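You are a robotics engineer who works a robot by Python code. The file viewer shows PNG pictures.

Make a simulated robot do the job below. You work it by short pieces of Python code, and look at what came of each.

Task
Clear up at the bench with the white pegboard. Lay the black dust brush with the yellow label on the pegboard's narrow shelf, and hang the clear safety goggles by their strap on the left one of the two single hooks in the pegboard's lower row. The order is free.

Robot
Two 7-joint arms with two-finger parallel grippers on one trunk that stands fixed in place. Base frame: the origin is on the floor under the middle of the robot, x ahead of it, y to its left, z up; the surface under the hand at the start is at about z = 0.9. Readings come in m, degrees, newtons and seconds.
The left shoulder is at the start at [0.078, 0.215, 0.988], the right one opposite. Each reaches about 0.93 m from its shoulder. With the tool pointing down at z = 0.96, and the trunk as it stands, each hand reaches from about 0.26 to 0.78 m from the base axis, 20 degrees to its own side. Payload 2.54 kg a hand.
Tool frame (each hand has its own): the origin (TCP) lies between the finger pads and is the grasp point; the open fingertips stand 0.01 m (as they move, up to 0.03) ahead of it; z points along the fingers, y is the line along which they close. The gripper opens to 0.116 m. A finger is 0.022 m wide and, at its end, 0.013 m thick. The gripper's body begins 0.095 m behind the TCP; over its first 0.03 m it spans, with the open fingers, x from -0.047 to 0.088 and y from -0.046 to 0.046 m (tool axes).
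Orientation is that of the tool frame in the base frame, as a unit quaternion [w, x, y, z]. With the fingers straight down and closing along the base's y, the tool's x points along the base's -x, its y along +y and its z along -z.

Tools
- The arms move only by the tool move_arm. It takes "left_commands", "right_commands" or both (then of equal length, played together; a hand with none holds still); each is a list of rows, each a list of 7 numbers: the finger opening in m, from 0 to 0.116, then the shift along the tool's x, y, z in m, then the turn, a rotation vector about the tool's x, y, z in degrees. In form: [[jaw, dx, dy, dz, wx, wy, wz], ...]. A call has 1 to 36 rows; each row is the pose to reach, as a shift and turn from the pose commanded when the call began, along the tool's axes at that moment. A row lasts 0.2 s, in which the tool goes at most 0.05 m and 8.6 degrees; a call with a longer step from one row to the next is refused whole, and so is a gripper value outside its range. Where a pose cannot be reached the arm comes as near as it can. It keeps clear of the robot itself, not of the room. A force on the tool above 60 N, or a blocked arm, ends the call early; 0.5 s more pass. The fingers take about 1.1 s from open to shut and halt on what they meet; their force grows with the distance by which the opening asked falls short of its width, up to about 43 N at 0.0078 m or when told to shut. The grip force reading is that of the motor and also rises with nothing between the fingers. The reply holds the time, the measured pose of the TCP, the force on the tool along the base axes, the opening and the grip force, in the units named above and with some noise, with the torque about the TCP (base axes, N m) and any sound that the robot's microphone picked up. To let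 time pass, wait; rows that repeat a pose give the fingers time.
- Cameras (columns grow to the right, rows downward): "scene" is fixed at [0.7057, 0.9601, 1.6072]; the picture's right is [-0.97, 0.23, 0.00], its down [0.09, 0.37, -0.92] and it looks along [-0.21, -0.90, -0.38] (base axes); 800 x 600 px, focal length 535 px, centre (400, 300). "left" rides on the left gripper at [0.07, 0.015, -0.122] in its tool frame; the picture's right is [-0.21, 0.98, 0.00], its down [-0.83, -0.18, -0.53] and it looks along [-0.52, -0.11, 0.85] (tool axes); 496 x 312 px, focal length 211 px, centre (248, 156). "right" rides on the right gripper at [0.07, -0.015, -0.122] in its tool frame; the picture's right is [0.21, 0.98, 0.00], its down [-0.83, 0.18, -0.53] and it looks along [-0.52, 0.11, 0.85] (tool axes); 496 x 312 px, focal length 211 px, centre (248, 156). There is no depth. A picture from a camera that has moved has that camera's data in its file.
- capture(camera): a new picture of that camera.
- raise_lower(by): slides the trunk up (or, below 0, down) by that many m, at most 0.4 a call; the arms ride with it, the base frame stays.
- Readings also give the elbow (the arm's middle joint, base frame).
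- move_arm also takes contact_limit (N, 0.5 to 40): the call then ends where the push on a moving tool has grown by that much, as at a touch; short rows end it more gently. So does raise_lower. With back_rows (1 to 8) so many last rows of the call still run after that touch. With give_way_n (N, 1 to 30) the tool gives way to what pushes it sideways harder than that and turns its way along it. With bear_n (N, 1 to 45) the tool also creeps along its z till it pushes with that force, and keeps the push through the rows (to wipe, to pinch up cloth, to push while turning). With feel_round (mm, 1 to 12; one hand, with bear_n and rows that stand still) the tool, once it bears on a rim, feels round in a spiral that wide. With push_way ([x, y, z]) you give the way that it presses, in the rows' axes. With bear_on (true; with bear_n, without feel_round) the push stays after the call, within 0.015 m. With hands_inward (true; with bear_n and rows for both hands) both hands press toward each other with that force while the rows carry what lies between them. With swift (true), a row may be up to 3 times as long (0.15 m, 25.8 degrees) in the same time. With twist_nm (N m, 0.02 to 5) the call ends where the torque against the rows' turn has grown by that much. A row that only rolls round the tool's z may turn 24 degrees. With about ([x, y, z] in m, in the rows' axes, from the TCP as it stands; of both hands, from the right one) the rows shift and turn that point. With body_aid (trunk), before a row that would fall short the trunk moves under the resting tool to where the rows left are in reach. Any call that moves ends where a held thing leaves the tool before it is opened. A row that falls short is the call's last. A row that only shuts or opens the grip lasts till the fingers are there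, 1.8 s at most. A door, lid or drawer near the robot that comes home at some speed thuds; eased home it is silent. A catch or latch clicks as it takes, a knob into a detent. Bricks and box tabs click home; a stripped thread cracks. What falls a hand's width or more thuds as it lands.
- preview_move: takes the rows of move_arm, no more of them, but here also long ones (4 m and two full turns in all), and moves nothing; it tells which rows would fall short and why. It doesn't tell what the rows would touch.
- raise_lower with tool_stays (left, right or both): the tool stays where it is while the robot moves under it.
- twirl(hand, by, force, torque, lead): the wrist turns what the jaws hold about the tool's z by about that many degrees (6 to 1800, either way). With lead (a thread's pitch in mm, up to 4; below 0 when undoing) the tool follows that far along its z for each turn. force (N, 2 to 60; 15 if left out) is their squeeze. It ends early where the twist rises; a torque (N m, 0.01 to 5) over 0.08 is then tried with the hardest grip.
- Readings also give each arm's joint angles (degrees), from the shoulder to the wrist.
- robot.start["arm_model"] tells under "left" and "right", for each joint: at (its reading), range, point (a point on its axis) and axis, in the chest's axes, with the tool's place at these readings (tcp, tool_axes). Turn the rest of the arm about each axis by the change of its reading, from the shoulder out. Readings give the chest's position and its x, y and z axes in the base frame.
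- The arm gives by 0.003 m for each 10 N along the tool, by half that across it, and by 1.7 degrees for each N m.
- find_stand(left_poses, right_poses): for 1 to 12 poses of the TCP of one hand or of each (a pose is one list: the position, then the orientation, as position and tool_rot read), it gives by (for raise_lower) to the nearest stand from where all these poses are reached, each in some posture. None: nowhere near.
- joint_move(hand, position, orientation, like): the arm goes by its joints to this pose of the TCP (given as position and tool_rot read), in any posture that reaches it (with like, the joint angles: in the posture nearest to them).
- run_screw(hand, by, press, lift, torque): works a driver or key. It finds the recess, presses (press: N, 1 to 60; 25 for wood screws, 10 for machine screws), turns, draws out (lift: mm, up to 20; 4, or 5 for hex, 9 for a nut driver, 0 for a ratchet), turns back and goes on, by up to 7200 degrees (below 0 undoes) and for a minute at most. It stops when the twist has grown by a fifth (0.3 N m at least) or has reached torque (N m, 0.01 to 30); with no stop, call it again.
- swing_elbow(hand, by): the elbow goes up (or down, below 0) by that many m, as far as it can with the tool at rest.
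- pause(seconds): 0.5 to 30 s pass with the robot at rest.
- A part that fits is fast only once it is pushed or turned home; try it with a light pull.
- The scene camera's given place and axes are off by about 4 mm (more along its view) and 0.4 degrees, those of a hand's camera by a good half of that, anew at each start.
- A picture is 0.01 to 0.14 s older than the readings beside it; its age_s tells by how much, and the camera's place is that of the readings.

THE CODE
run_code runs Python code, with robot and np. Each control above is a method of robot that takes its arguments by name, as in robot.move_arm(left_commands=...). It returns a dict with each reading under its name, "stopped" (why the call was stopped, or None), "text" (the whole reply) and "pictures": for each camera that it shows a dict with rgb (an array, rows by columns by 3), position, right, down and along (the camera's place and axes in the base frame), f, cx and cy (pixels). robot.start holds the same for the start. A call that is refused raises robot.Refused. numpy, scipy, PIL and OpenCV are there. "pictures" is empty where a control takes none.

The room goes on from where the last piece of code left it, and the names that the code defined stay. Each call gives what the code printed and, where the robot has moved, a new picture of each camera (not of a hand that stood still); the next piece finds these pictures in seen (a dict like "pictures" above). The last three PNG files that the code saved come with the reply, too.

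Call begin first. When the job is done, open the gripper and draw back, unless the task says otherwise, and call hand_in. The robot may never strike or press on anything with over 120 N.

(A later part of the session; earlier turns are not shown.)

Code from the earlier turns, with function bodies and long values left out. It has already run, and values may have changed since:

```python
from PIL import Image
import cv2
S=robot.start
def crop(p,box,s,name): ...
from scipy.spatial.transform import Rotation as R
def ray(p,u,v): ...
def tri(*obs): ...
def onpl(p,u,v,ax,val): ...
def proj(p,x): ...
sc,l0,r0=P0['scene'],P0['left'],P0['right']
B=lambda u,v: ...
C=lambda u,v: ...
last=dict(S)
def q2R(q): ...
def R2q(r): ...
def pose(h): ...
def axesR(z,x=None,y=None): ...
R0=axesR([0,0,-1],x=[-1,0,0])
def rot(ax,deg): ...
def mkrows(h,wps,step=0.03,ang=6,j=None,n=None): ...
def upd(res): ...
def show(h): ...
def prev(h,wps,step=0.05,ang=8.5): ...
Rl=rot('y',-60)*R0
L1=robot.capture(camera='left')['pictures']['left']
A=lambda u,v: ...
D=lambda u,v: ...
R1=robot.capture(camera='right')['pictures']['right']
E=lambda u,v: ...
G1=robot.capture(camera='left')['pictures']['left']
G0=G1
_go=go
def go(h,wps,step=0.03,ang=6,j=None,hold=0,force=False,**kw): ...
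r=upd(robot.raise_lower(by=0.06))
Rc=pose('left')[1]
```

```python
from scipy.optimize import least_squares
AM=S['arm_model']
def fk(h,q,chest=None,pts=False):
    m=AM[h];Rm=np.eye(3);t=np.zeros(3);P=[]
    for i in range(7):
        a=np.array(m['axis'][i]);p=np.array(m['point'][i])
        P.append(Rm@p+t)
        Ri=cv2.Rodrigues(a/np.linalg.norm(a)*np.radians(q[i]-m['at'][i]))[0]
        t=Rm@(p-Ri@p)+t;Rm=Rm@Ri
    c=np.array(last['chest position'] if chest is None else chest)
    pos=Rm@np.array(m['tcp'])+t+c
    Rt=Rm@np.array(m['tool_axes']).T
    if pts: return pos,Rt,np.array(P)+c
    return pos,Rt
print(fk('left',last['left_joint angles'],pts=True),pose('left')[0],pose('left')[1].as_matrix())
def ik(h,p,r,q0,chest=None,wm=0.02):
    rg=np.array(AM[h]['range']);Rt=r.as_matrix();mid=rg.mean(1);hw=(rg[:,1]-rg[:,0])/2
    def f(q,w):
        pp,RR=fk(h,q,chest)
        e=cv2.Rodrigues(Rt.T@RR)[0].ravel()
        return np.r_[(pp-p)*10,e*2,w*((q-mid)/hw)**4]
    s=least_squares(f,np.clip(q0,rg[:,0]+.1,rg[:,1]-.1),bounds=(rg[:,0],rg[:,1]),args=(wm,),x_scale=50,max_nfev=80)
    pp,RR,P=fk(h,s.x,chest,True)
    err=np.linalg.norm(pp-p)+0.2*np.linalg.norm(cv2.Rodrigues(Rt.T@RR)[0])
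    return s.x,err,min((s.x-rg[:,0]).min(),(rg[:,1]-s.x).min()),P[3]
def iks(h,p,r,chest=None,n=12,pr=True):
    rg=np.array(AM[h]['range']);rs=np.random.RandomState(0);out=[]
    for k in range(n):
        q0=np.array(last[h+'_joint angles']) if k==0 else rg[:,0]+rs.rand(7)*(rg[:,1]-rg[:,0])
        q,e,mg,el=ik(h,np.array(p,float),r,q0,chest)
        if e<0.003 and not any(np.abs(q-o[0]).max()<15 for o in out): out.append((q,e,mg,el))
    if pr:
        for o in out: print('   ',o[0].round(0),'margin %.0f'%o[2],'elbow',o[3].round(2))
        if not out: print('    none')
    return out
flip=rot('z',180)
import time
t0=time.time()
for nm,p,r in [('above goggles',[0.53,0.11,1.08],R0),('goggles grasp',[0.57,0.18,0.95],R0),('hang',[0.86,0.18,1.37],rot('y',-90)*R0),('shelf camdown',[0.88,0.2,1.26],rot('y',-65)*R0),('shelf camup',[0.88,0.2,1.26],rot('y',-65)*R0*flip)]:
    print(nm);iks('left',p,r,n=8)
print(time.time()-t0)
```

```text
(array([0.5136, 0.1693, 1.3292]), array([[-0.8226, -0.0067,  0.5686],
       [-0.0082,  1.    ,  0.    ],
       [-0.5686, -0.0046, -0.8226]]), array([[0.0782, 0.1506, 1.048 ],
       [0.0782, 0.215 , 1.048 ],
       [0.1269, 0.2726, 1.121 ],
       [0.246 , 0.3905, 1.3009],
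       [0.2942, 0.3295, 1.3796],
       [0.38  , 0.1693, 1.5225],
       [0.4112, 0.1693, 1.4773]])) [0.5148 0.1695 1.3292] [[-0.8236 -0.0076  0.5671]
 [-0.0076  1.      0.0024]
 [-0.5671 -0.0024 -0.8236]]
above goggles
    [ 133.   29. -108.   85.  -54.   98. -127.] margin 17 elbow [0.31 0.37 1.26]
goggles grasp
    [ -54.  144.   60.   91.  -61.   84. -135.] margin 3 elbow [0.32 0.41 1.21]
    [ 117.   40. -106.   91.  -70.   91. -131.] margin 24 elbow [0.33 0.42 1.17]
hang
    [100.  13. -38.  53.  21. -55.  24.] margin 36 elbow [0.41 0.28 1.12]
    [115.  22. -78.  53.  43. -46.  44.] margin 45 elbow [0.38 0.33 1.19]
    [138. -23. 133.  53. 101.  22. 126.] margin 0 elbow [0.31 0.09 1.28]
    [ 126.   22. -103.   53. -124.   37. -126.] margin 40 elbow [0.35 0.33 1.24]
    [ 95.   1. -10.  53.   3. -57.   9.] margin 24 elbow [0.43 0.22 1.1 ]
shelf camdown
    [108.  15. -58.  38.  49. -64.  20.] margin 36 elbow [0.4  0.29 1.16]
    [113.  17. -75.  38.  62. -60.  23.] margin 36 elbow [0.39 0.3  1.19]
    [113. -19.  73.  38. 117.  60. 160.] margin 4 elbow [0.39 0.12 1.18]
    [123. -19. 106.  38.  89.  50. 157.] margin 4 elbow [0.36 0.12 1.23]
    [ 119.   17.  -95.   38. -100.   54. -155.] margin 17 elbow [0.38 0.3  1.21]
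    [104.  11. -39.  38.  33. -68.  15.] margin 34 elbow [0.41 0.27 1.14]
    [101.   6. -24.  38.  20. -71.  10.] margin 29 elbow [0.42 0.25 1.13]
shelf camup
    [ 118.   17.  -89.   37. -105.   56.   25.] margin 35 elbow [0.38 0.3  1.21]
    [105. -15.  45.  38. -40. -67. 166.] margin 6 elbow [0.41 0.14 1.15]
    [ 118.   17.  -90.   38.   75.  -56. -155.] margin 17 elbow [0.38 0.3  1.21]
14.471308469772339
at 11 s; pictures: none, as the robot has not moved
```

```python
qc=np.array(last['left_joint angles'])
def path(h,qa,qb,n=8):
    for s in np.linspace(0,1,n+1):
        p,Rt,P=fk(h,qa+(qb-qa)*s,pts=True);print('  ',p.round(2),'z',Rt[:,2].round(2),'elbow',P[3].round(2),'wrist',P[5].round(2))
for p,pitch in [([0.5,0.2,1.3],45),([0.42,0.25,1.25],30)]:
    q,e,mg,el=ik('left',np.array(p),rot('y',-pitch)*R0,[130,35,-105,100,-60,80,-130]);print(q,e,mg,el)
    path('left',qc,q)
print('bottle nozzle',tri((G0,1213/3,243/3),(seen['left'],389,47)),tri((G0,1225/3,250/3),B(275,318)))
```

```text
[ 147.2839   45.5037  -88.2896   96.2717  -80.1934   99.4075 -128.2837] 2.134112485310384e-05 15.592496859872412 [0.2179 0.4507 1.2668]
   [0.51 0.17 1.33] z [ 0.57  0.   -0.82] elbow [0.25 0.39 1.3 ] wrist [0.38 0.17 1.52]
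   [0.46 0.34 1.38] z [ 0.66  0.17 -0.73] elbow [0.13 0.45 1.3 ] wrist [0.3  0.3  1.55]
   [0.39 0.48 1.36] z [ 0.68  0.2  -0.7 ] elbow [0.05 0.51 1.24] wrist [0.23 0.44 1.53]
   [0.36 0.57 1.29] z [ 0.7   0.08 -0.71] elbow [0.03 0.54 1.16] wrist [0.2  0.55 1.45]
   [0.4  0.57 1.21] z [ 0.71 -0.12 -0.69] elbow [0.06 0.56 1.09] wrist [0.23 0.6  1.38]
   [0.47 0.5  1.19] z [ 0.68 -0.3  -0.67] elbow [0.13 0.56 1.06] wrist [0.31 0.57 1.35]
   [0.52 0.39 1.22] z [ 0.63 -0.36 -0.69] elbow [0.2  0.54 1.09] wrist [0.37 0.47 1.38]
   [0.52 0.28 1.26] z [ 0.63 -0.26 -0.73] elbow [0.24 0.5  1.17] wrist [0.37 0.34 1.43]
   [0.5 0.2 1.3] z [ 0.71 -0.   -0.71] elbow [0.22 0.45 1.27] wrist [0.33 0.2  1.47]
[ 152.7132   54.421   -92.1871  102.1474  -65.3682  109.3732 -128.3637] 3.575203402985663e-05 5.626814861926789 [0.1796 0.488  1.2431]
   [0.51 0.17 1.33] z [ 0.57  0.   -0.82] elbow [0.25 0.39 1.3 ] wrist [0.38 0.17 1.52]
   [0.45 0.33 1.37] z [ 0.64  0.18 -0.75] elbow [0.13 0.45 1.3 ] wrist [0.3  0.28 1.55]
   [0.37 0.46 1.36] z [ 0.65  0.19 -0.74] elbow [0.05 0.5  1.25] wrist [0.22 0.41 1.53]
   [0.33 0.54 1.29] z [ 0.65  0.06 -0.75] elbow [0.01 0.54 1.17] wrist [0.18 0.52 1.47]
   [0.35 0.54 1.22] z [ 0.65 -0.16 -0.75] elbow [0.03 0.56 1.1 ] wrist [0.2  0.58 1.39]
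   [0.4  0.49 1.19] z [ 0.59 -0.34 -0.73] elbow [0.09 0.56 1.06] wrist [0.27 0.57 1.36]
   [0.44 0.39 1.2 ] z [ 0.5  -0.39 -0.77] elbow [0.16 0.55 1.09] wrist [0.32 0.49 1.38]
   [0.44 0.3  1.23] z [ 0.47 -0.27 -0.84] elbow [0.2  0.53 1.15] wrist [0.33 0.37 1.42]
   [0.42 0.25 1.25] z [ 0.5  -0.   -0.87] elbow [0.18 0.49 1.24] wrist [0.3  0.25 1.45]
bottle nozzle (array([0.628 , 0.3682, 1.1596]), [0.0012, 0.0012]) (array([0.6198, 0.3629, 1.1707]), [0.0005, 0.0005])
at 11 s; pictures: none, as the robot has not moved
```

```python
R65=rot('y',-65)*R0
go('left',[([0.53,0.22,1.40],R65)],hold=1)
qc=np.array(last['left_joint angles'])
q,e,mg,el=ik('left',np.array([0.53,0.22,1.40]),R65,[140,35,-95,100,-80,80,-130]);print(q,e,mg,el)
path('left',qc,q)
r=upd(robot.joint_move(hand='left',position=[0.53,0.22,1.40],orientation=R2q(R65),like=[float(a) for a in q]));print(r['text'])
```

```text
["left joints allow a turn about the tool's z of: [30.0, -300.0]"]
left p [0.529  0.2206 1.4001] x [-0.428 -0.002 -0.904] z [ 0.904 -0.003 -0.428] F [-0.8, 0.4, -0.3] T [-0.01, -0.01, -0.01] w 0.1161 gf 0.1 q [-27.2, 134.5, 89.1, 91.3, -91.2, 87.7, -134.1] elb [0.197, 0.4523, 1.2789]
[ 144.5508   45.1329  -79.4552   91.7862  -97.2627   93.3024 -134.2265] 1.7199913257377117e-05 21.697628460851632 [0.2264 0.4495 1.2645]
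   [0.53 0.22 1.4 ] z [ 0.9  -0.   -0.43] elbow [0.2  0.45 1.28] wrist [0.32 0.22 1.5 ]
   [0.47 0.39 1.43] z [ 0.91  0.22 -0.36] elbow [0.11 0.5  1.26] wrist [0.26 0.33 1.51]
   [0.42 0.52 1.39] z [ 0.88  0.3  -0.38] elbow [0.05 0.53 1.19] wrist [0.21 0.45 1.48]
   [0.41 0.59 1.32] z [ 0.88  0.23 -0.42] elbow [0.05 0.56 1.12] wrist [0.2  0.54 1.42]
   [0.45 0.59 1.27] z [ 0.89  0.07 -0.45] elbow [0.09 0.57 1.07] wrist [0.24 0.58 1.37]
   [0.51 0.53 1.25] z [ 0.88 -0.1  -0.45] elbow [0.15 0.56 1.06] wrist [0.3  0.55 1.36]
   [0.56 0.42 1.29] z [ 0.86 -0.2  -0.46] elbow [0.22 0.53 1.09] wrist [0.35 0.46 1.4 ]
   [0.56 0.3  1.35] z [ 0.86 -0.17 -0.47] elbow [0.25 0.5  1.17] wrist [0.36 0.34 1.46]
   [0.53 0.22 1.4 ] z [ 0.91 -0.   -0.42] elbow [0.23 0.45 1.26] wrist [0.32 0.22 1.5 ]
Traceback (most recent call last):
  File "code10", line 7, in <module>
    r=upd(robot.joint_move(hand='left',position=[0.53,0.22,1.40],orientation=R2q(R65),like=[float(a) for a in q]));print(r['text'])
          ~~~~~~~~~~~~~~~~^^^^^^^^^^^^^^^^^^^^^^^^^^^^^^^^^^^^^^^^^^^^^^^^^^^^^^^^^^^^^^^^^^^^^^^^^^^^^^^^^^^^^^^
Refused: it found no way there; nothing moved
at 13 s; pictures: scene, left
```

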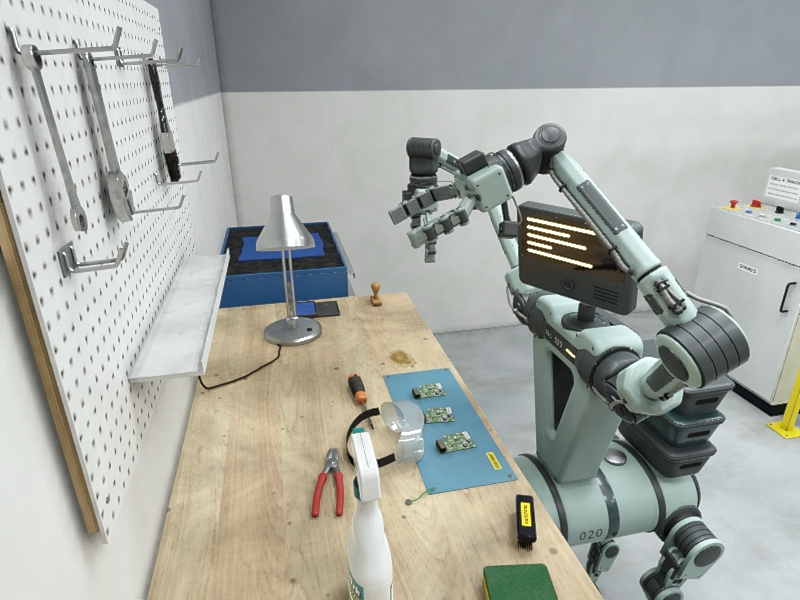

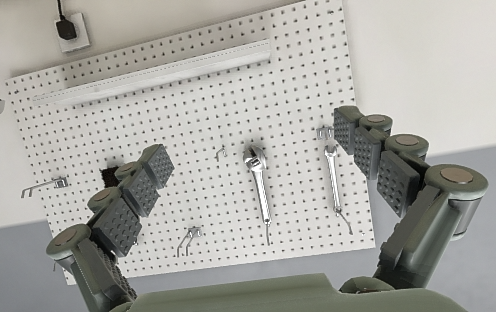

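```python
L2=seen['left']
qm=(qc+q)/2; qm[0]+=12
pm,Rm=fk('left',qm);print(qm,pm,Rm[:,2]);path('left',qc,qm,4);path('left',qm,q,4)
r=upd(robot.joint_move(hand='left',position=[float(a) for a in pm],orientation=R2q(R.from_matrix(Rm)),like=[float(a) for a in qm]));show('left');print(r['stopped'])
```

```text
[  70.6754   89.8164    4.8224   91.5431  -94.2313   90.5012 -134.1632] [0.396  0.5929 1.3382] [ 0.964   0.0708 -0.2563]
   [0.53 0.22 1.4 ] z [ 0.9  -0.   -0.43] elbow [0.2  0.45 1.28] wrist [0.32 0.22 1.5 ]
   [0.45 0.39 1.45] z [ 0.92  0.22 -0.32] elbow [0.1  0.5  1.26] wrist [0.24 0.33 1.52]
   [0.38 0.52 1.43] z [ 0.91  0.3  -0.28] elbow [0.04 0.53 1.19] wrist [0.17 0.45 1.49]
   [0.36 0.59 1.37] z [ 0.93  0.23 -0.28] elbow [0.04 0.56 1.11] wrist [0.14 0.54 1.44]
   [0.4  0.59 1.34] z [ 0.96  0.07 -0.26] elbow [0.08 0.57 1.07] wrist [0.17 0.58 1.4 ]
   [0.4  0.59 1.34] z [ 0.96  0.07 -0.26] elbow [0.08 0.57 1.07] wrist [0.17 0.58 1.4 ]
   [0.48 0.53 1.32] z [ 0.95 -0.1  -0.31] elbow [0.15 0.56 1.07] wrist [0.25 0.55 1.39]
   [0.53 0.42 1.34] z [ 0.91 -0.2  -0.37] elbow [0.21 0.53 1.11] wrist [0.32 0.46 1.43]
   [0.54 0.3  1.37] z [ 0.89 -0.17 -0.43] elbow [0.24 0.5  1.18] wrist [0.33 0.34 1.47]
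   [0.53 0.22 1.4 ] z [ 0.91 -0.   -0.42] elbow [0.23 0.45 1.26] wrist [0.32 0.22 1.5 ]
left p [0.3965 0.5921 1.3378] x [-0.132 -0.699 -0.703] z [ 0.965  0.072 -0.253] F [-0.4, 0.1, -0.5] T [-0.02, 0.02, -0.01] w 0.1161 gf 0.0 q [56.8, 125.0, -18.4, 91.3, -55.0, 55.3, -144.1] elb [-0.0755, 0.5037, 1.1715]
None
at 16 s; pictures: scene, left
```

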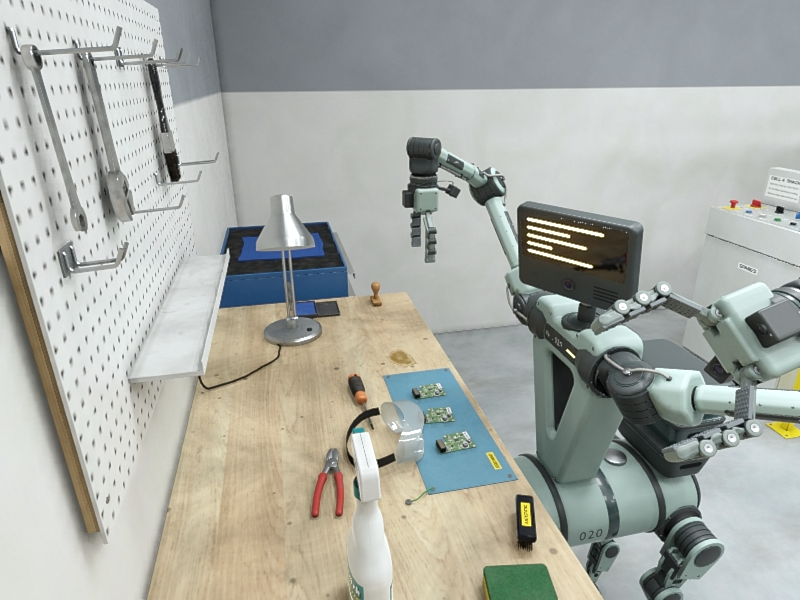

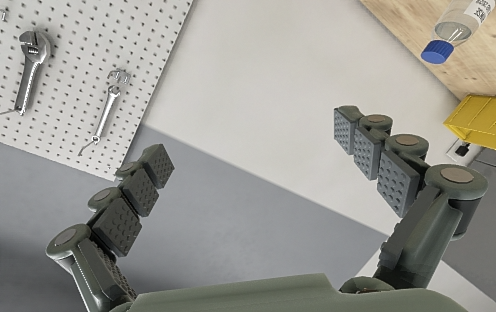

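```python
L3=seen['left']
print('bottle cap',[onpl(L3,437,52,2,z) for z in (1.0,1.05,1.1)])
qc=np.array(last['left_joint angles'])
path('left',qc,q,6)
r=upd(robot.joint_move(hand='left',position=[0.53,0.22,1.40],orientation=R2q(R65),like=[float(a) for a in q]));show('left');print(r['stopped'])
```

```text
bottle cap [array([0.7203, 0.9892, 1.    ]), array([0.6473, 0.9181, 1.05  ]), array([0.5743, 0.8471, 1.1   ])]
   [0.4  0.59 1.34] z [ 0.97  0.07 -0.25] elbow [-0.08  0.51  1.17] wrist [0.17 0.58 1.4 ]
   [0.43 0.6  1.27] z [ 0.96 -0.06 -0.28] elbow [-0.03  0.54  1.1 ] wrist [0.2  0.62 1.34]
   [0.48 0.56 1.24] z [ 0.92 -0.21 -0.32] elbow [0.04 0.56 1.07] wrist [0.27 0.61 1.32]
   [0.54 0.48 1.25] z [ 0.87 -0.31 -0.38] elbow [0.12 0.56 1.07] wrist [0.33 0.55 1.34]
   [0.56 0.39 1.29] z [ 0.84 -0.32 -0.44] elbow [0.19 0.54 1.11] wrist [0.37 0.46 1.39]
   [0.56 0.3  1.34] z [ 0.85 -0.21 -0.48] elbow [0.23 0.5  1.18] wrist [0.36 0.35 1.45]
   [0.53 0.22 1.4 ] z [ 0.91 -0.   -0.42] elbow [0.23 0.45 1.26] wrist [0.32 0.22 1.5 ]
Traceback (most recent call last):
  File "code12", line 6, in <module>
    r=upd(robot.joint_move(hand='left',position=[0.53,0.22,1.40],orientation=R2q(R65),like=[float(a) for a in q]));show('left');print(r['stopped'])
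          ~~~~~~~~~~~~~~~~^^^^^^^^^^^^^^^^^^^^^^^^^^^^^^^^^^^^^^^^^^^^^^^^^^^^^^^^^^^^^^^^^^^^^^^^^^^^^^^^^^^^^^^
Refused: it found no way there; nothing moved
at 16 s; pictures: scene
```

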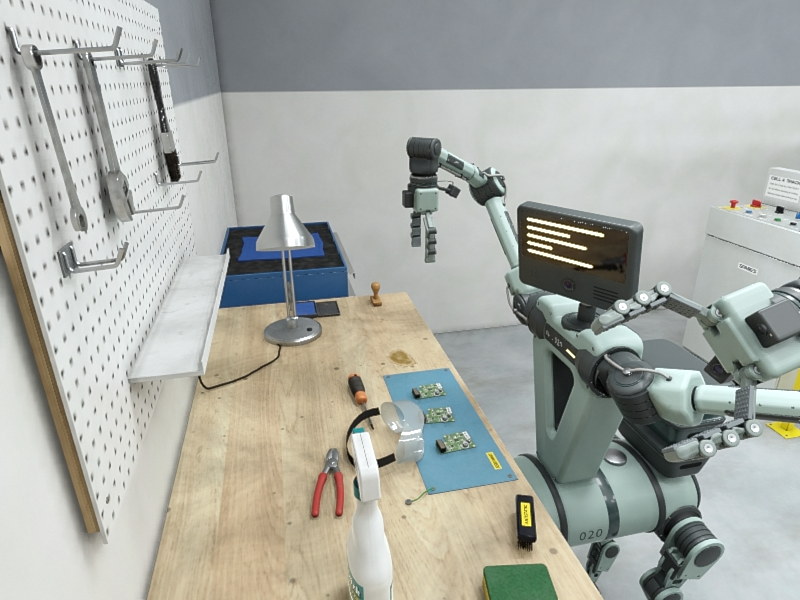

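```python
r=upd(robot.swing_elbow(hand='left',by=-0.12));print(r['text'].split('right_position')[0]);print([l for l in r['text'].split('\n') if not l.startswith(('left_','right_'))])
qc=np.array(last['left_joint angles'])
path('left',qc,q,6)
```

```text
time_s: 17.7
left_position: [0.3963, 0.5927, 1.338]
left_tool_rot: [0.576, -0.319, 0.725, -0.204]
left_contact_force: [-0.3, 0.6, -0.9]
left_torque: [-0.02, 0.02, 0.01]
left_grip_width: 0.1161
left_grasp_force: 0.0
left_joint angles: [68.9, 94.7, 1.8, 91.1, -89.5, 85.5, -134.0]
left_elbow: [0.0591, 0.5657, 1.0759]
left hand out of reach, approached as far as the arm can: row 1

['time_s: 17.7', 'left hand out of reach, approached as far as the arm can: row 1', 'trunk travel left (down, up): [-0.285, 0.004]', 'chest position: [0.0486, -0.0001, 1.0474]', 'chest axes: [[1.0, 0.0, 0.0002], [0.0, 1.0, 0.0001], [-0.0002, -0.0001, 1.0]]']
   [0.4  0.59 1.34] z [ 0.96  0.07 -0.25] elbow [0.06 0.56 1.08] wrist [0.17 0.58 1.4 ]
   [0.45 0.56 1.31] z [ 0.96 -0.05 -0.29] elbow [0.11 0.56 1.06] wrist [0.23 0.57 1.38]
   [0.5  0.5  1.31] z [ 0.93 -0.15 -0.33] elbow [0.16 0.56 1.07] wrist [0.28 0.54 1.39]
   [0.53 0.43 1.33] z [ 0.9  -0.21 -0.37] elbow [0.2  0.54 1.1 ] wrist [0.32 0.48 1.41]
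   [0.55 0.35 1.35] z [ 0.88 -0.21 -0.42] elbow [0.23 0.52 1.15] wrist [0.34 0.4  1.45]
   [0.54 0.27 1.37] z [ 0.89 -0.14 -0.44] elbow [0.24 0.48 1.2 ] wrist [0.34 0.31 1.48]
   [0.53 0.22 1.4 ] z [ 0.91 -0.   -0.42] elbow [0.23 0.45 1.26] wrist [0.32 0.22 1.5 ]
at 18 s; pictures: scene
```

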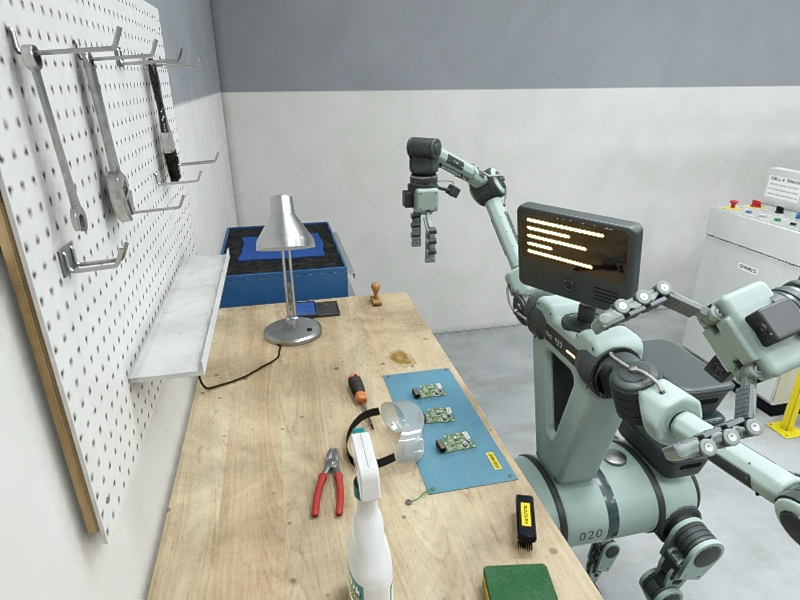

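```python
r=upd(robot.joint_move(hand='left',position=[0.53,0.22,1.40],orientation=R2q(R65),like=[float(a) for a in q]));show('left');print(r['stopped'])
prev('left',[([0.52,0.15,1.2],rot('y',-30)*R0),([0.53,0.11,1.07],R0)])
```

```text
left p [0.5306 0.2203 1.3996] x [-0.425 -0.    -0.905] z [ 0.905 -0.004 -0.425] F [0.4, 0.5, 0.5] T [0.01, 0.02, -0.01] w 0.1161 gf 0.0 q [142.7, 44.7, -76.6, 91.4, -98.4, 94.9, -134.7] elb [0.2306, 0.4518, 1.2591]
None
9 every row is in reach
at 21 s; pictures: scene, left
```

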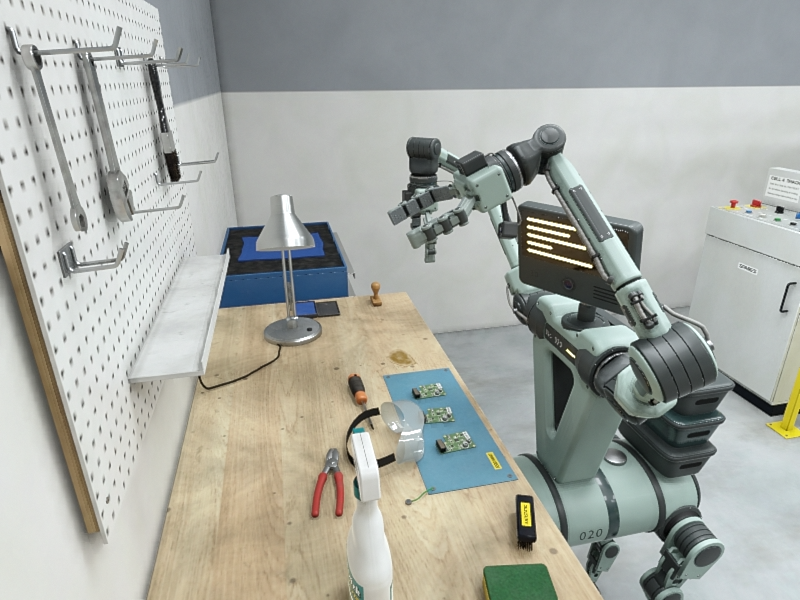

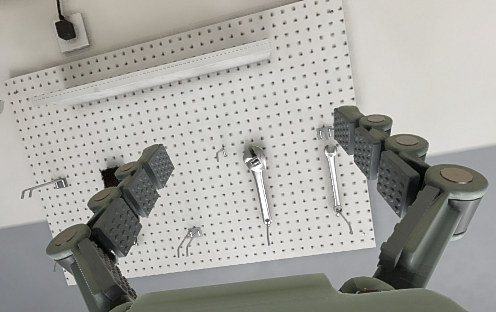

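```python
def cap(c): return robot.capture(camera=c)['pictures'][c]
H=[]
for i,p in enumerate([[0.73,0.22,1.45],[0.73,0.02,1.47],[0.73,0.12,1.38]]):
    go('left',[(p,R65)],hold=3)
    H.append(cap('left'))
    crop(H[-1],(0,0,496,312),3,'abc'[i]+'.png')
```

```text
["left joints allow a turn about the tool's z of: [10.0, -340.0]"]
left p [0.7273 0.2217 1.4528] x [-0.424  0.002 -0.906] z [ 0.906  0.003 -0.424] F [-0.3, -0.2, 0.0] T [-0.02, 0.0, 0.05] w 0.1161 gf 0.1 q [135.8, 18.8, -79.8, 37.8, -104.6, 78.1, -161.2] elb [0.3102, 0.3081, 1.2933]
NOT RUN: left hand would fall short: row 6, 7 (row 6: joint 4 at its end (1 is at the shoulder); short by 0.02 m and 0.0 degrees; no clear posture reaches the last pose from here; it does with the tool turned by [0.0, -30.0, 0.0] degrees about the base axes; with body_aid the robot looks for a place from which the rows are in reach)
Traceback (most recent call last):
  File "code15", line 5, in <module>
    go('left',[(p,R65)],hold=3)
    ~~^^^^^^^^^^^^^^^^^^^^^^^^^
  File "code7", line 8, in go
    print('NOT RUN:',t);raise RuntimeError('preview')
                        ^^^^^^^^^^^^^^^^^^^^^^^^^^^^^
RuntimeError: preview
at 23 s; pictures: scene, left, a.png
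```

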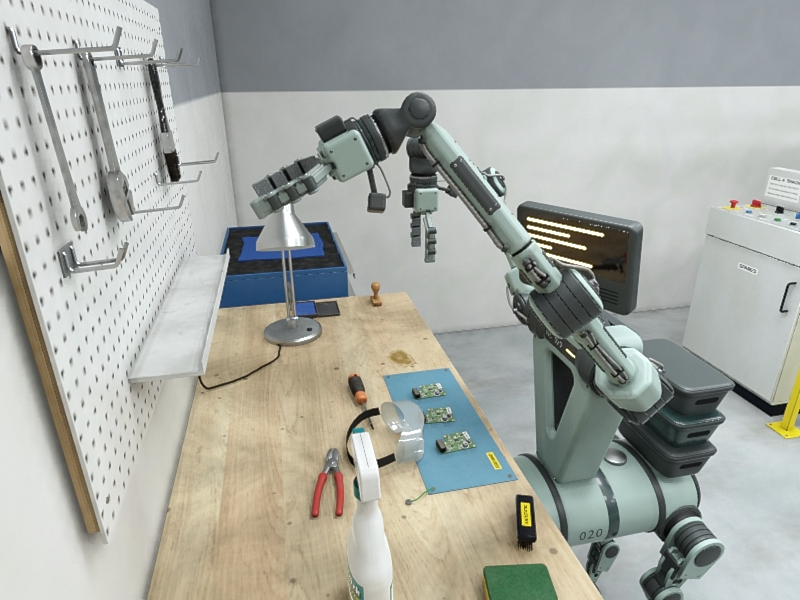

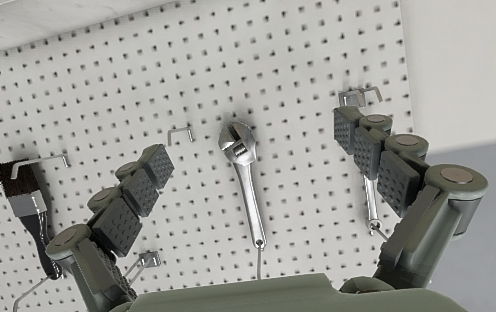

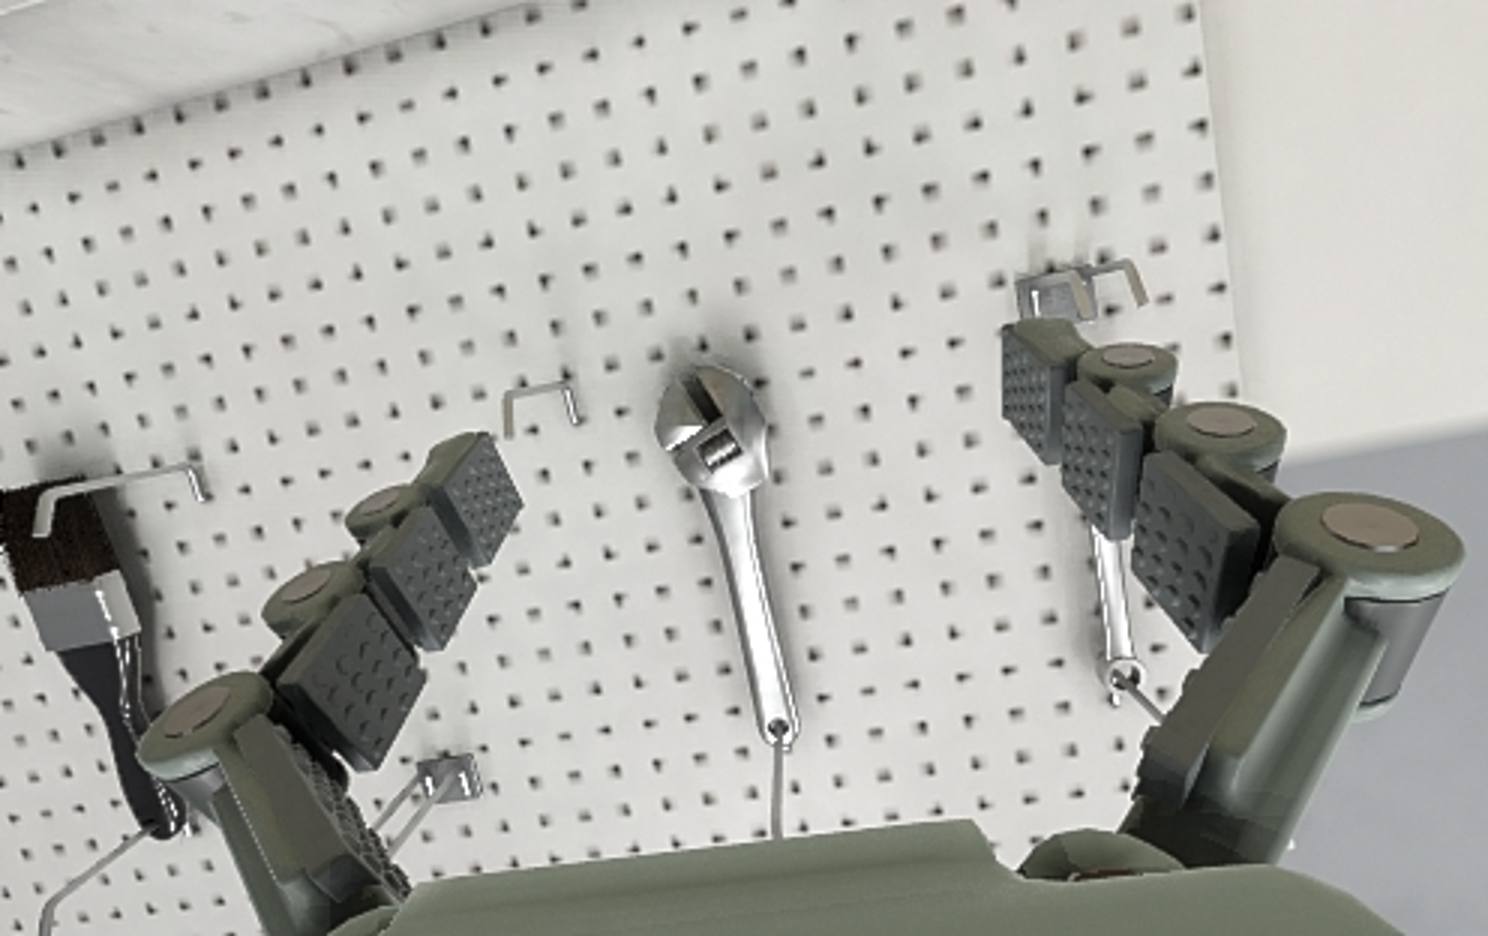

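```python
for i,(p,pit) in enumerate([([0.73,0.02,1.44],75),([0.73,0.16,1.33],50)]):
    go('left',[(p,rot('y',-pit)*R0)],hold=3)
    H.append(cap('left'))
    crop(H[-1],(0,0,496,312),3,'abc'[i]+'.png')
```

```text
["left joints allow a turn about the tool's z of: [30.0, -320.0]"]
left p [0.73   0.0173 1.4372] x [-0.254  0.003 -0.967] z [ 0.967  0.    -0.254] F [-0.5, -0.6, 0.5] T [0.01, -0.02, 0.01] w 0.1161 gf 0.0 q [134.4, 5.2, -84.7, 46.8, -114.7, 71.1, -135.8] elb [0.3255, 0.2301, 1.295]
["left joints allow a turn about the tool's z of: [20.0, -320.0]"]
left p [0.7311 0.1623 1.3294] x [-0.645 -0.004 -0.764] z [ 0.764  0.002 -0.645] F [0.1, 0.5, 0.4] T [0.02, -0.02, 0.0] w 0.1161 gf 0.0 q [129.1, 19.7, -82.3, 50.1, -100.4, 86.7, -149.8] elb [0.3367, 0.3131, 1.2639]
at 27 s; pictures: scene, left, a.png, b.png
```

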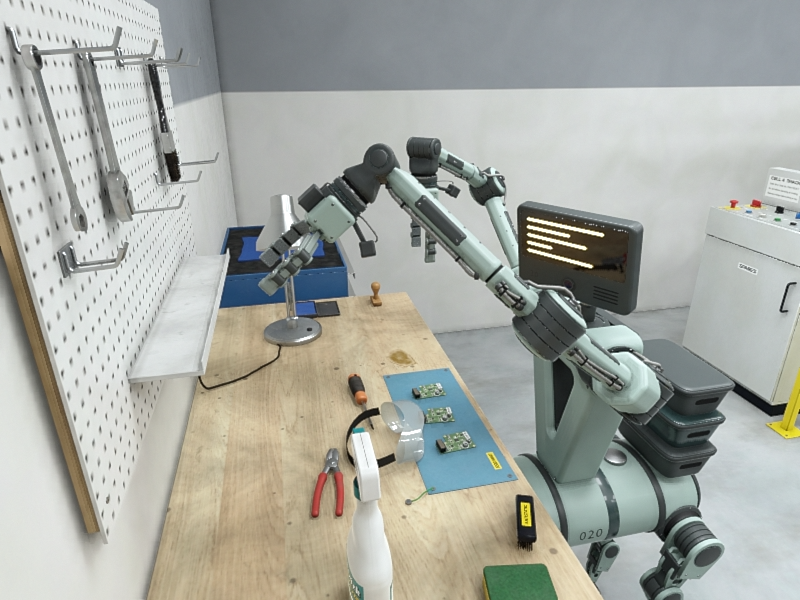

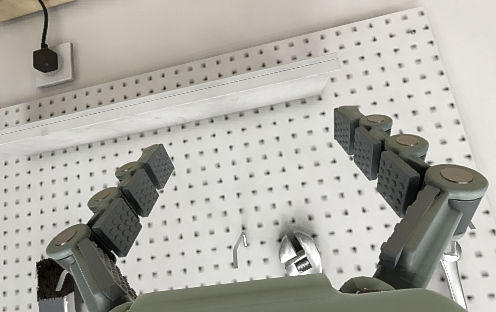

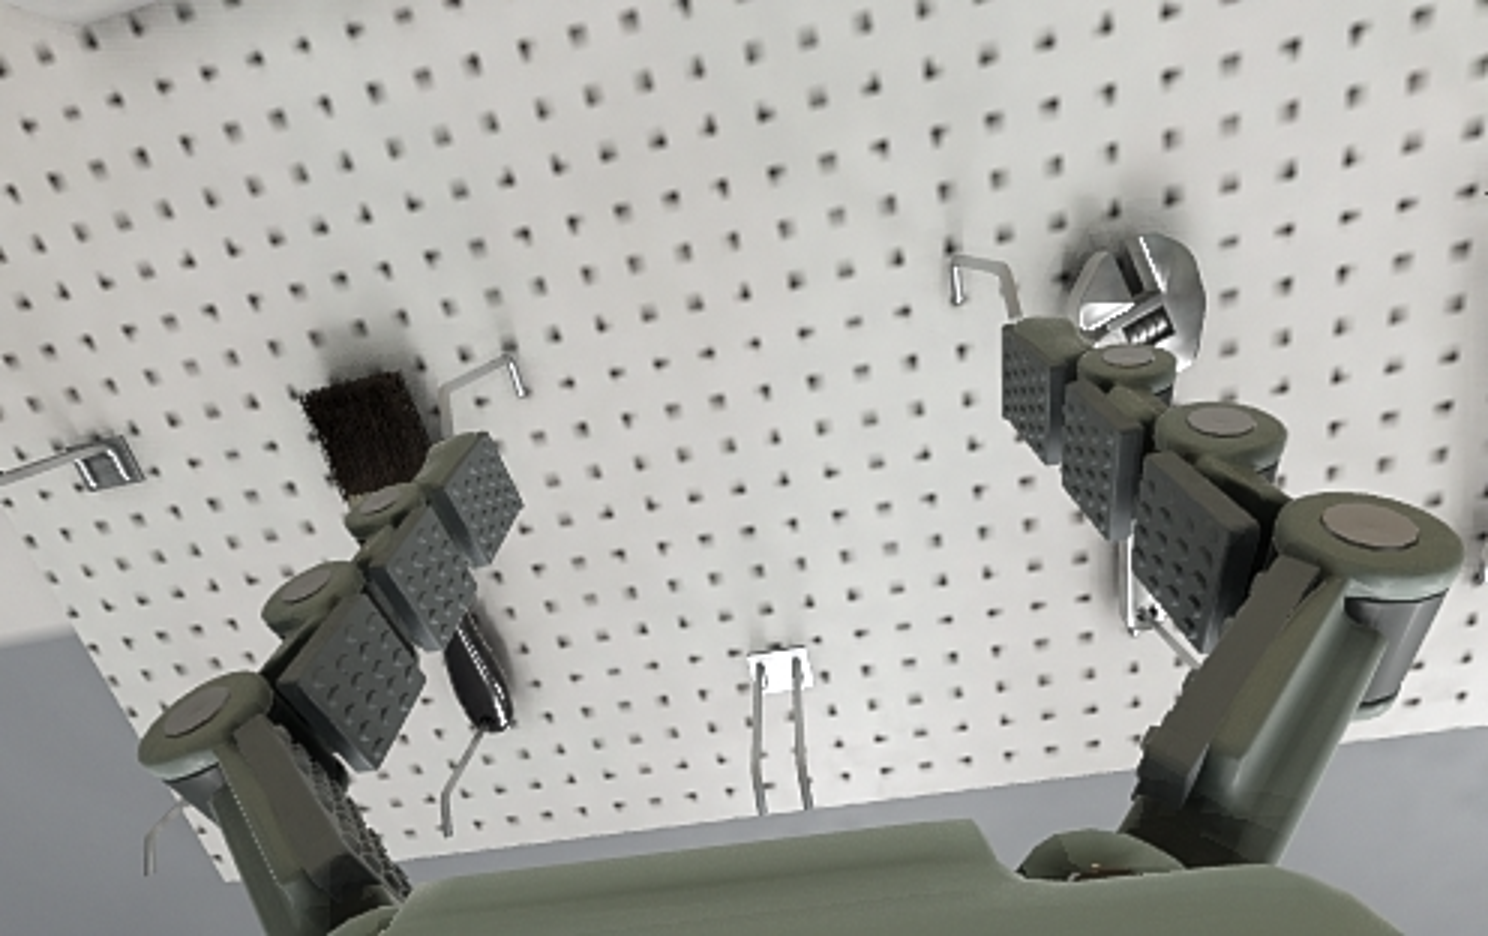

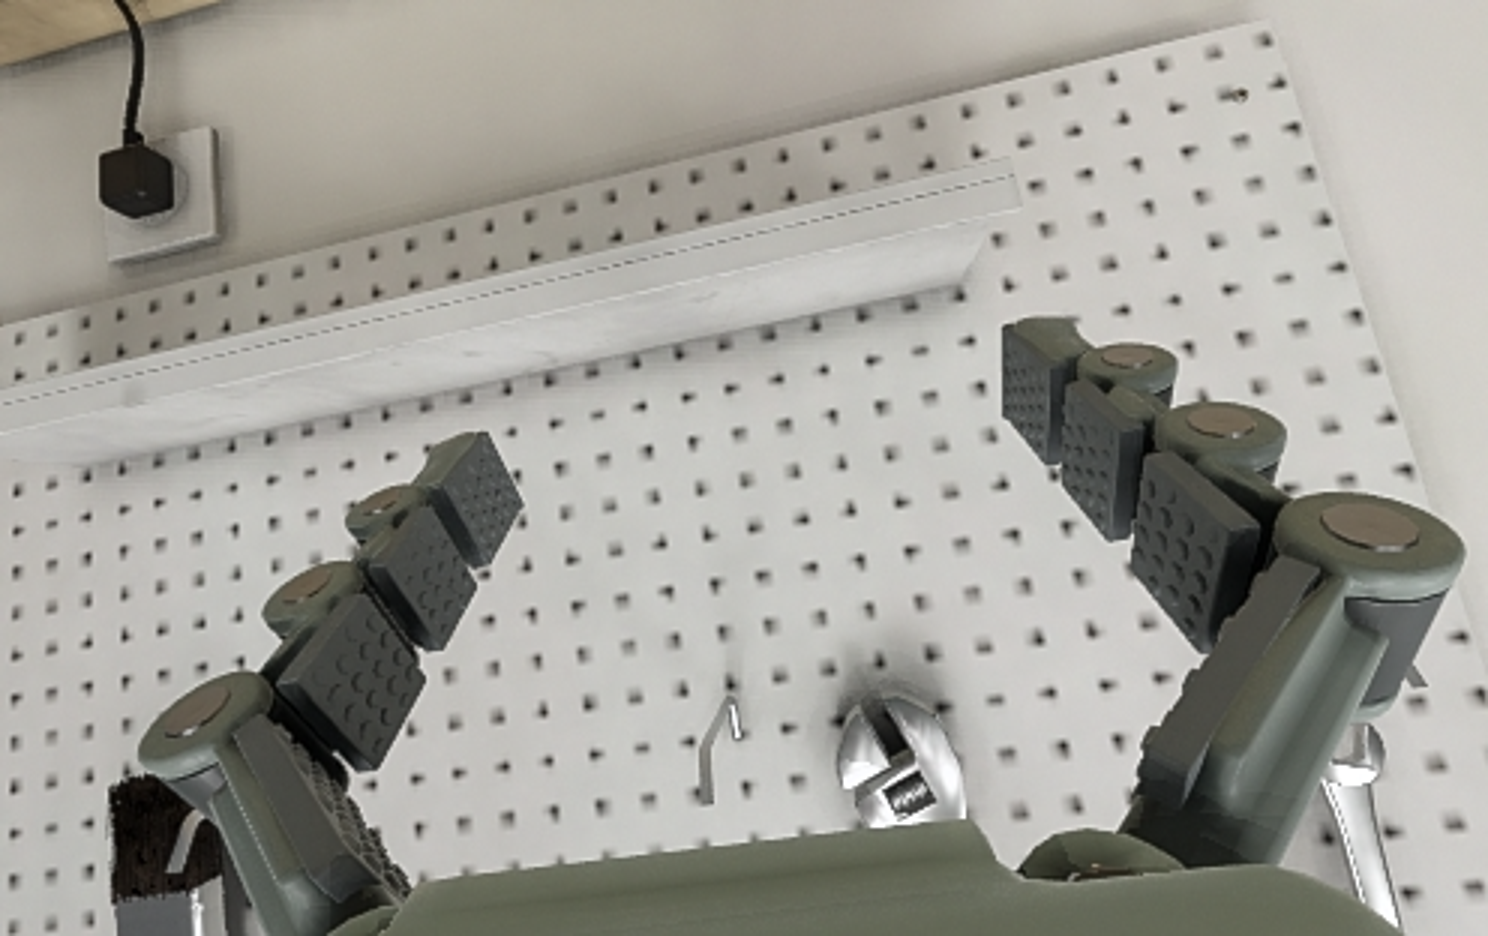

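```python
T=lambda p,u,v:(p,u/3,v/3)
print('tip',tri(T(H[0],508,436),T(H[2],707,802),T(H[1],1016,317)))
print('bend',tri(T(H[0],510,396),T(H[2],706,746),T(H[1],1003,269)))
print('root',tri(T(H[0],567,384),T(H[2],730,697),T(H[1],955,259)))
print('roottop',tri(T(H[0],575,423),T(H[2],737,739),T(H[1],958,303)))
print('shelf lip top L',tri(T(H[2],1021,206),D(592,637),T(G0,963,575)))
print('shelf lip bot L',tri(T(H[2],1012,157),D(598,664),T(G0,958,545)))
print('shelf back L',onpl(H[2],965/3,280/3,0,0.925),onpl(H[2],1021/3,206/3,0,0.83),onpl(H[2],1015/3,174/3,0,0.83))
print('wrench low',tri(T(H[0],700,364),T(H[1],1143,236),T(H[2],880,695)))
go('left',[([0.58,0.15,1.22],rot('y',-30)*R0),([0.56,0.11,1.06],R0)],hold=3)
G1=cap('left')
crop(G1,(0,0,496,312),3,'a.png')
go('left',[([0.60,0.19,1.05],rot('y',10)*R0)],hold=3)
G2=cap('left')
crop(G2,(0,0,496,312),3,'b.png')
```

```text
tip (array([0.8408, 0.1154, 1.4374]), [0.0002, 0.0008, 0.0006])
bend (array([0.8512, 0.1156, 1.4204]), [0.0003, 0.0007, 0.0009])
root (array([0.919 , 0.1158, 1.4161]), [0.0007, 0.0013, 0.0009])
roottop (array([0.9202, 0.1153, 1.4369]), [0.0002, 0.001, 0.001])
shelf lip top L (array([0.8233, 0.2693, 1.242 ]), [0.0003, 0.0012, 0.0015])
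shelf lip bot L (array([0.8218, 0.2697, 1.2229]), [0.0002, 0.0018, 0.0019])
shelf back L [0.925  0.2731 1.2262] [0.83   0.2716 1.2386] [0.83   0.2723 1.2254]
wrench low (array([0.8987, 0.1901, 1.4215]), [0.0017, 0.0005, 0.002])
["left joints allow a turn about the tool's z of: [50.0, -320.0]"]
left p [0.5613 0.1088 1.0608] x [-1.     0.    -0.004] z [ 0.004  0.    -1.   ] F [0.3, -0.6, -0.2] T [0.05, 0.02, -0.01] w 0.1161 gf 0.1 q [119.0, 28.5, -92.7, 80.4, -66.5, 104.8, -125.6] elb [0.357, 0.3636, 1.1999]
["left joints allow a turn about the tool's z of: [30.0, -330.0]"]
left p [0.602  0.1903 1.0513] x [-0.985  0.002  0.175] z [-0.175 -0.004 -0.985] F [-0.5, 0.2, -0.7] T [0.01, 0.03, 0.01] w 0.1161 gf 0.0 q [119.2, 27.7, -103.0, 62.4, -61.5, 110.9, -144.1] elb [0.3605, 0.3605, 1.1977]
at 32 s; pictures: scene, left, a.png, b.png
```

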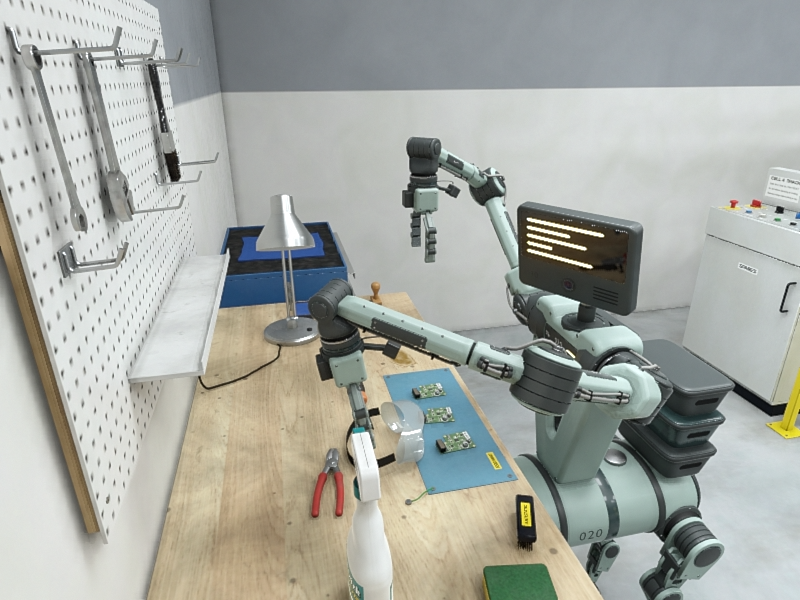

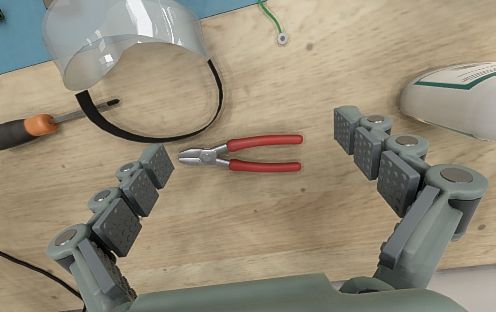

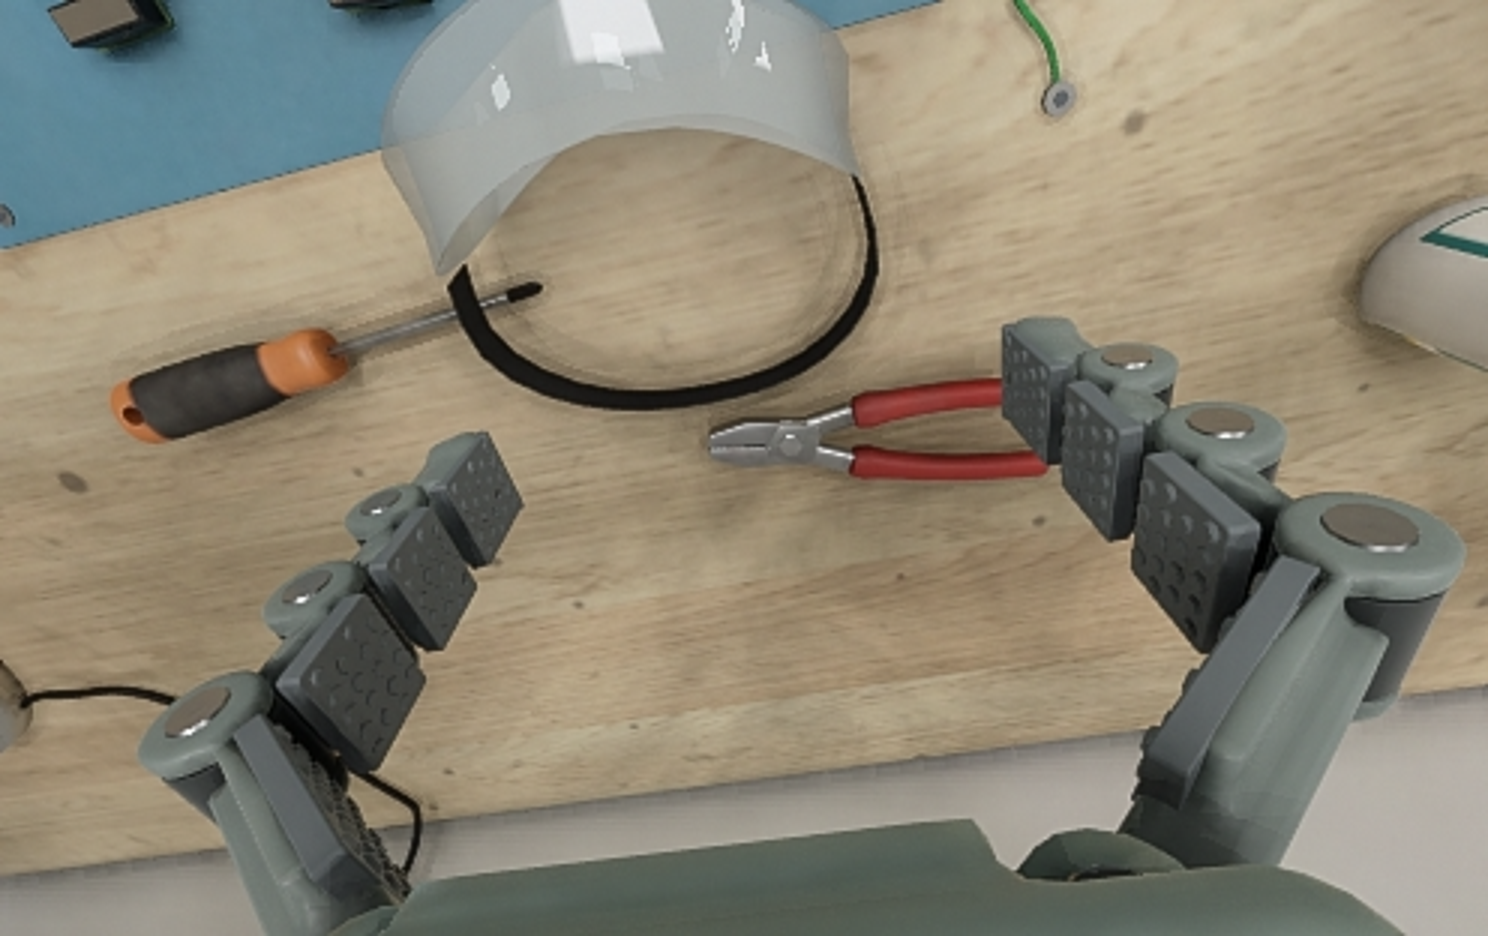

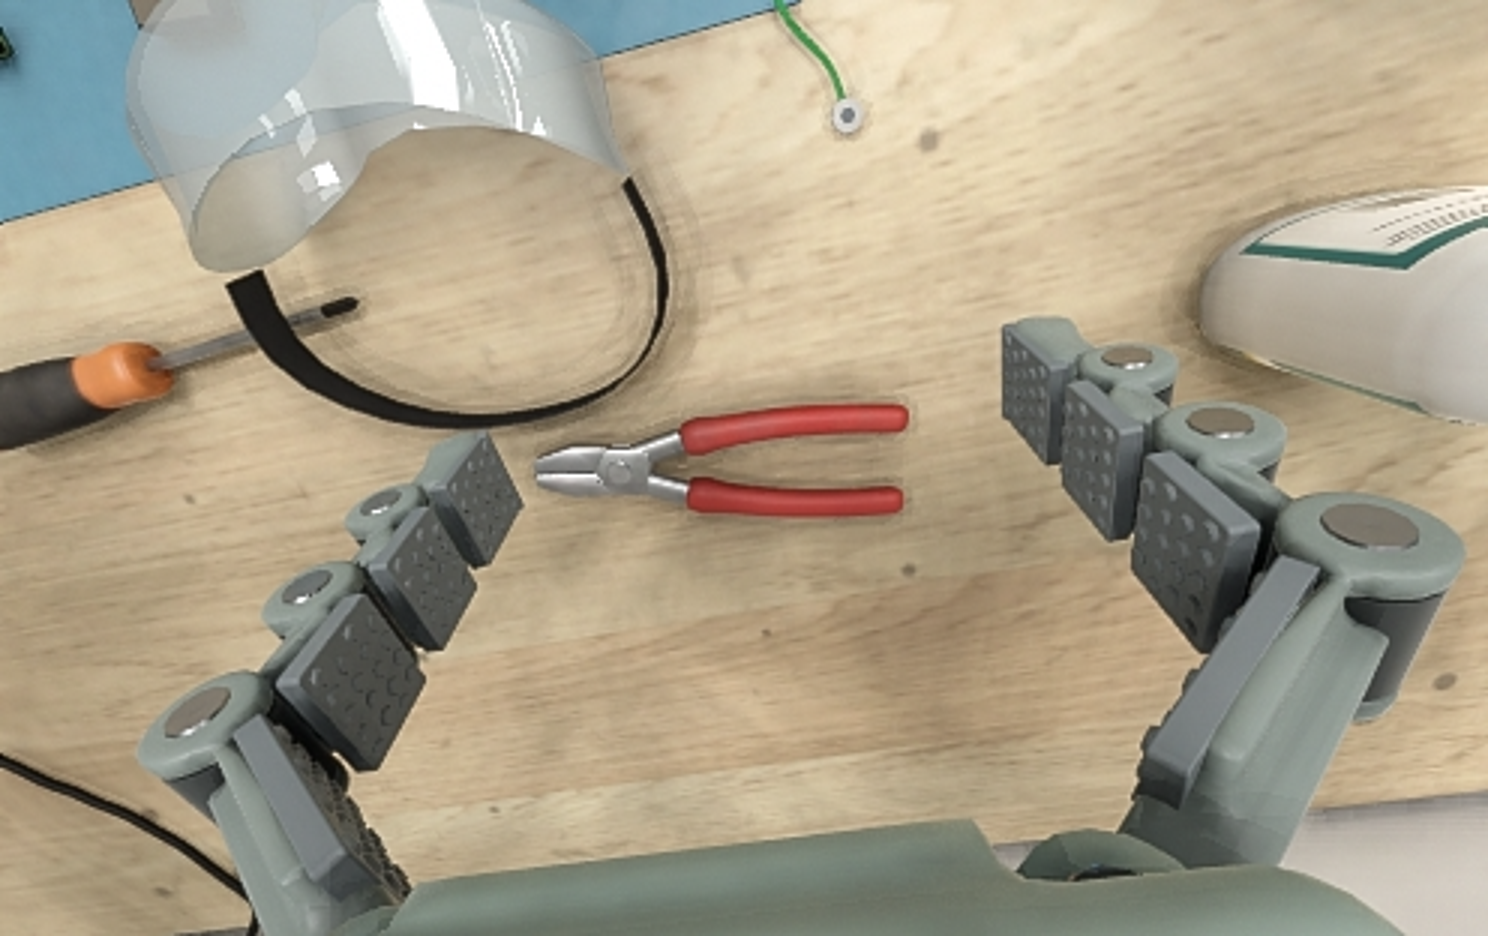

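```python
print('stud',tri(T(G1,1058,98),T(G2,847,116),C(835,473)))
print('knot',tri(T(G1,1133,121),T(G2,929,140),C(880,483)))
print('knot',tri(T(G1,1039,520),T(G2,909,570),C(1005,652),T(G0,825,118)))
print('strap R end top',tri(T(G1,447,287),T(G2,226,287)),'bot',tri(T(G1,467,264),T(G2,262,270)))
print('strap L end',tri(T(G1,856,176),T(G2,627,180)))
go('left',[([0.56,0.02,1.07],rot('y',10)*R0)],hold=3)
G3=cap('left')
crop(G3,(0,0,496,312),3,'a.png')
go('left',[([0.46,0.10,1.06],rot('y',0)*R0)],hold=3)
G4=cap('left')
crop(G4,(0,0,496,312),3,'b.png')
```

```text
stud (array([0.5289, 0.2415, 0.9011]), [0.0003, 0.0005, 0.0003])
knot (array([0.5438, 0.2712, 0.9006]), [0.0004, 0.0003, 0.0002])
knot (array([0.7051, 0.261 , 0.9363]), [0.0329, 0.0264, 0.0836, 0.0251])
strap R end top (array([0.5377, 0.0029, 0.9473]), [0.0007, 0.0007]) bot (array([0.534 , 0.0064, 0.9312]), [0.0005, 0.0005])
strap L end (array([0.5343, 0.1577, 0.9363]), [0.0006, 0.0006])
["left joints allow a turn about the tool's z of: [50.0, -320.0]"]
left p [0.5586 0.0192 1.0689] x [-0.986  0.002  0.169] z [-0.169  0.002 -0.986] F [0.8, -0.5, -0.2] T [0.0, 0.01, -0.03] w 0.1161 gf 0.1 q [121.0, 11.7, -99.4, 62.7, -53.7, 107.6, -126.8] elb [0.3811, 0.2666, 1.2243]
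["left joints allow a turn about the tool's z of: [60.0, -310.0]"]
left p [0.4587 0.0992 1.0606] x [-1.     0.     0.004] z [-0.004 -0.002 -1.   ] F [0.4, 0.2, -0.5] T [-0.02, 0.02, -0.02] w 0.1161 gf 0.0 q [128.5, 35.1, -97.3, 101.0, -55.9, 98.9, -113.4] elb [0.3108, 0.3996, 1.2322]
at 36 s; pictures: scene, left, a.png, b.png
```

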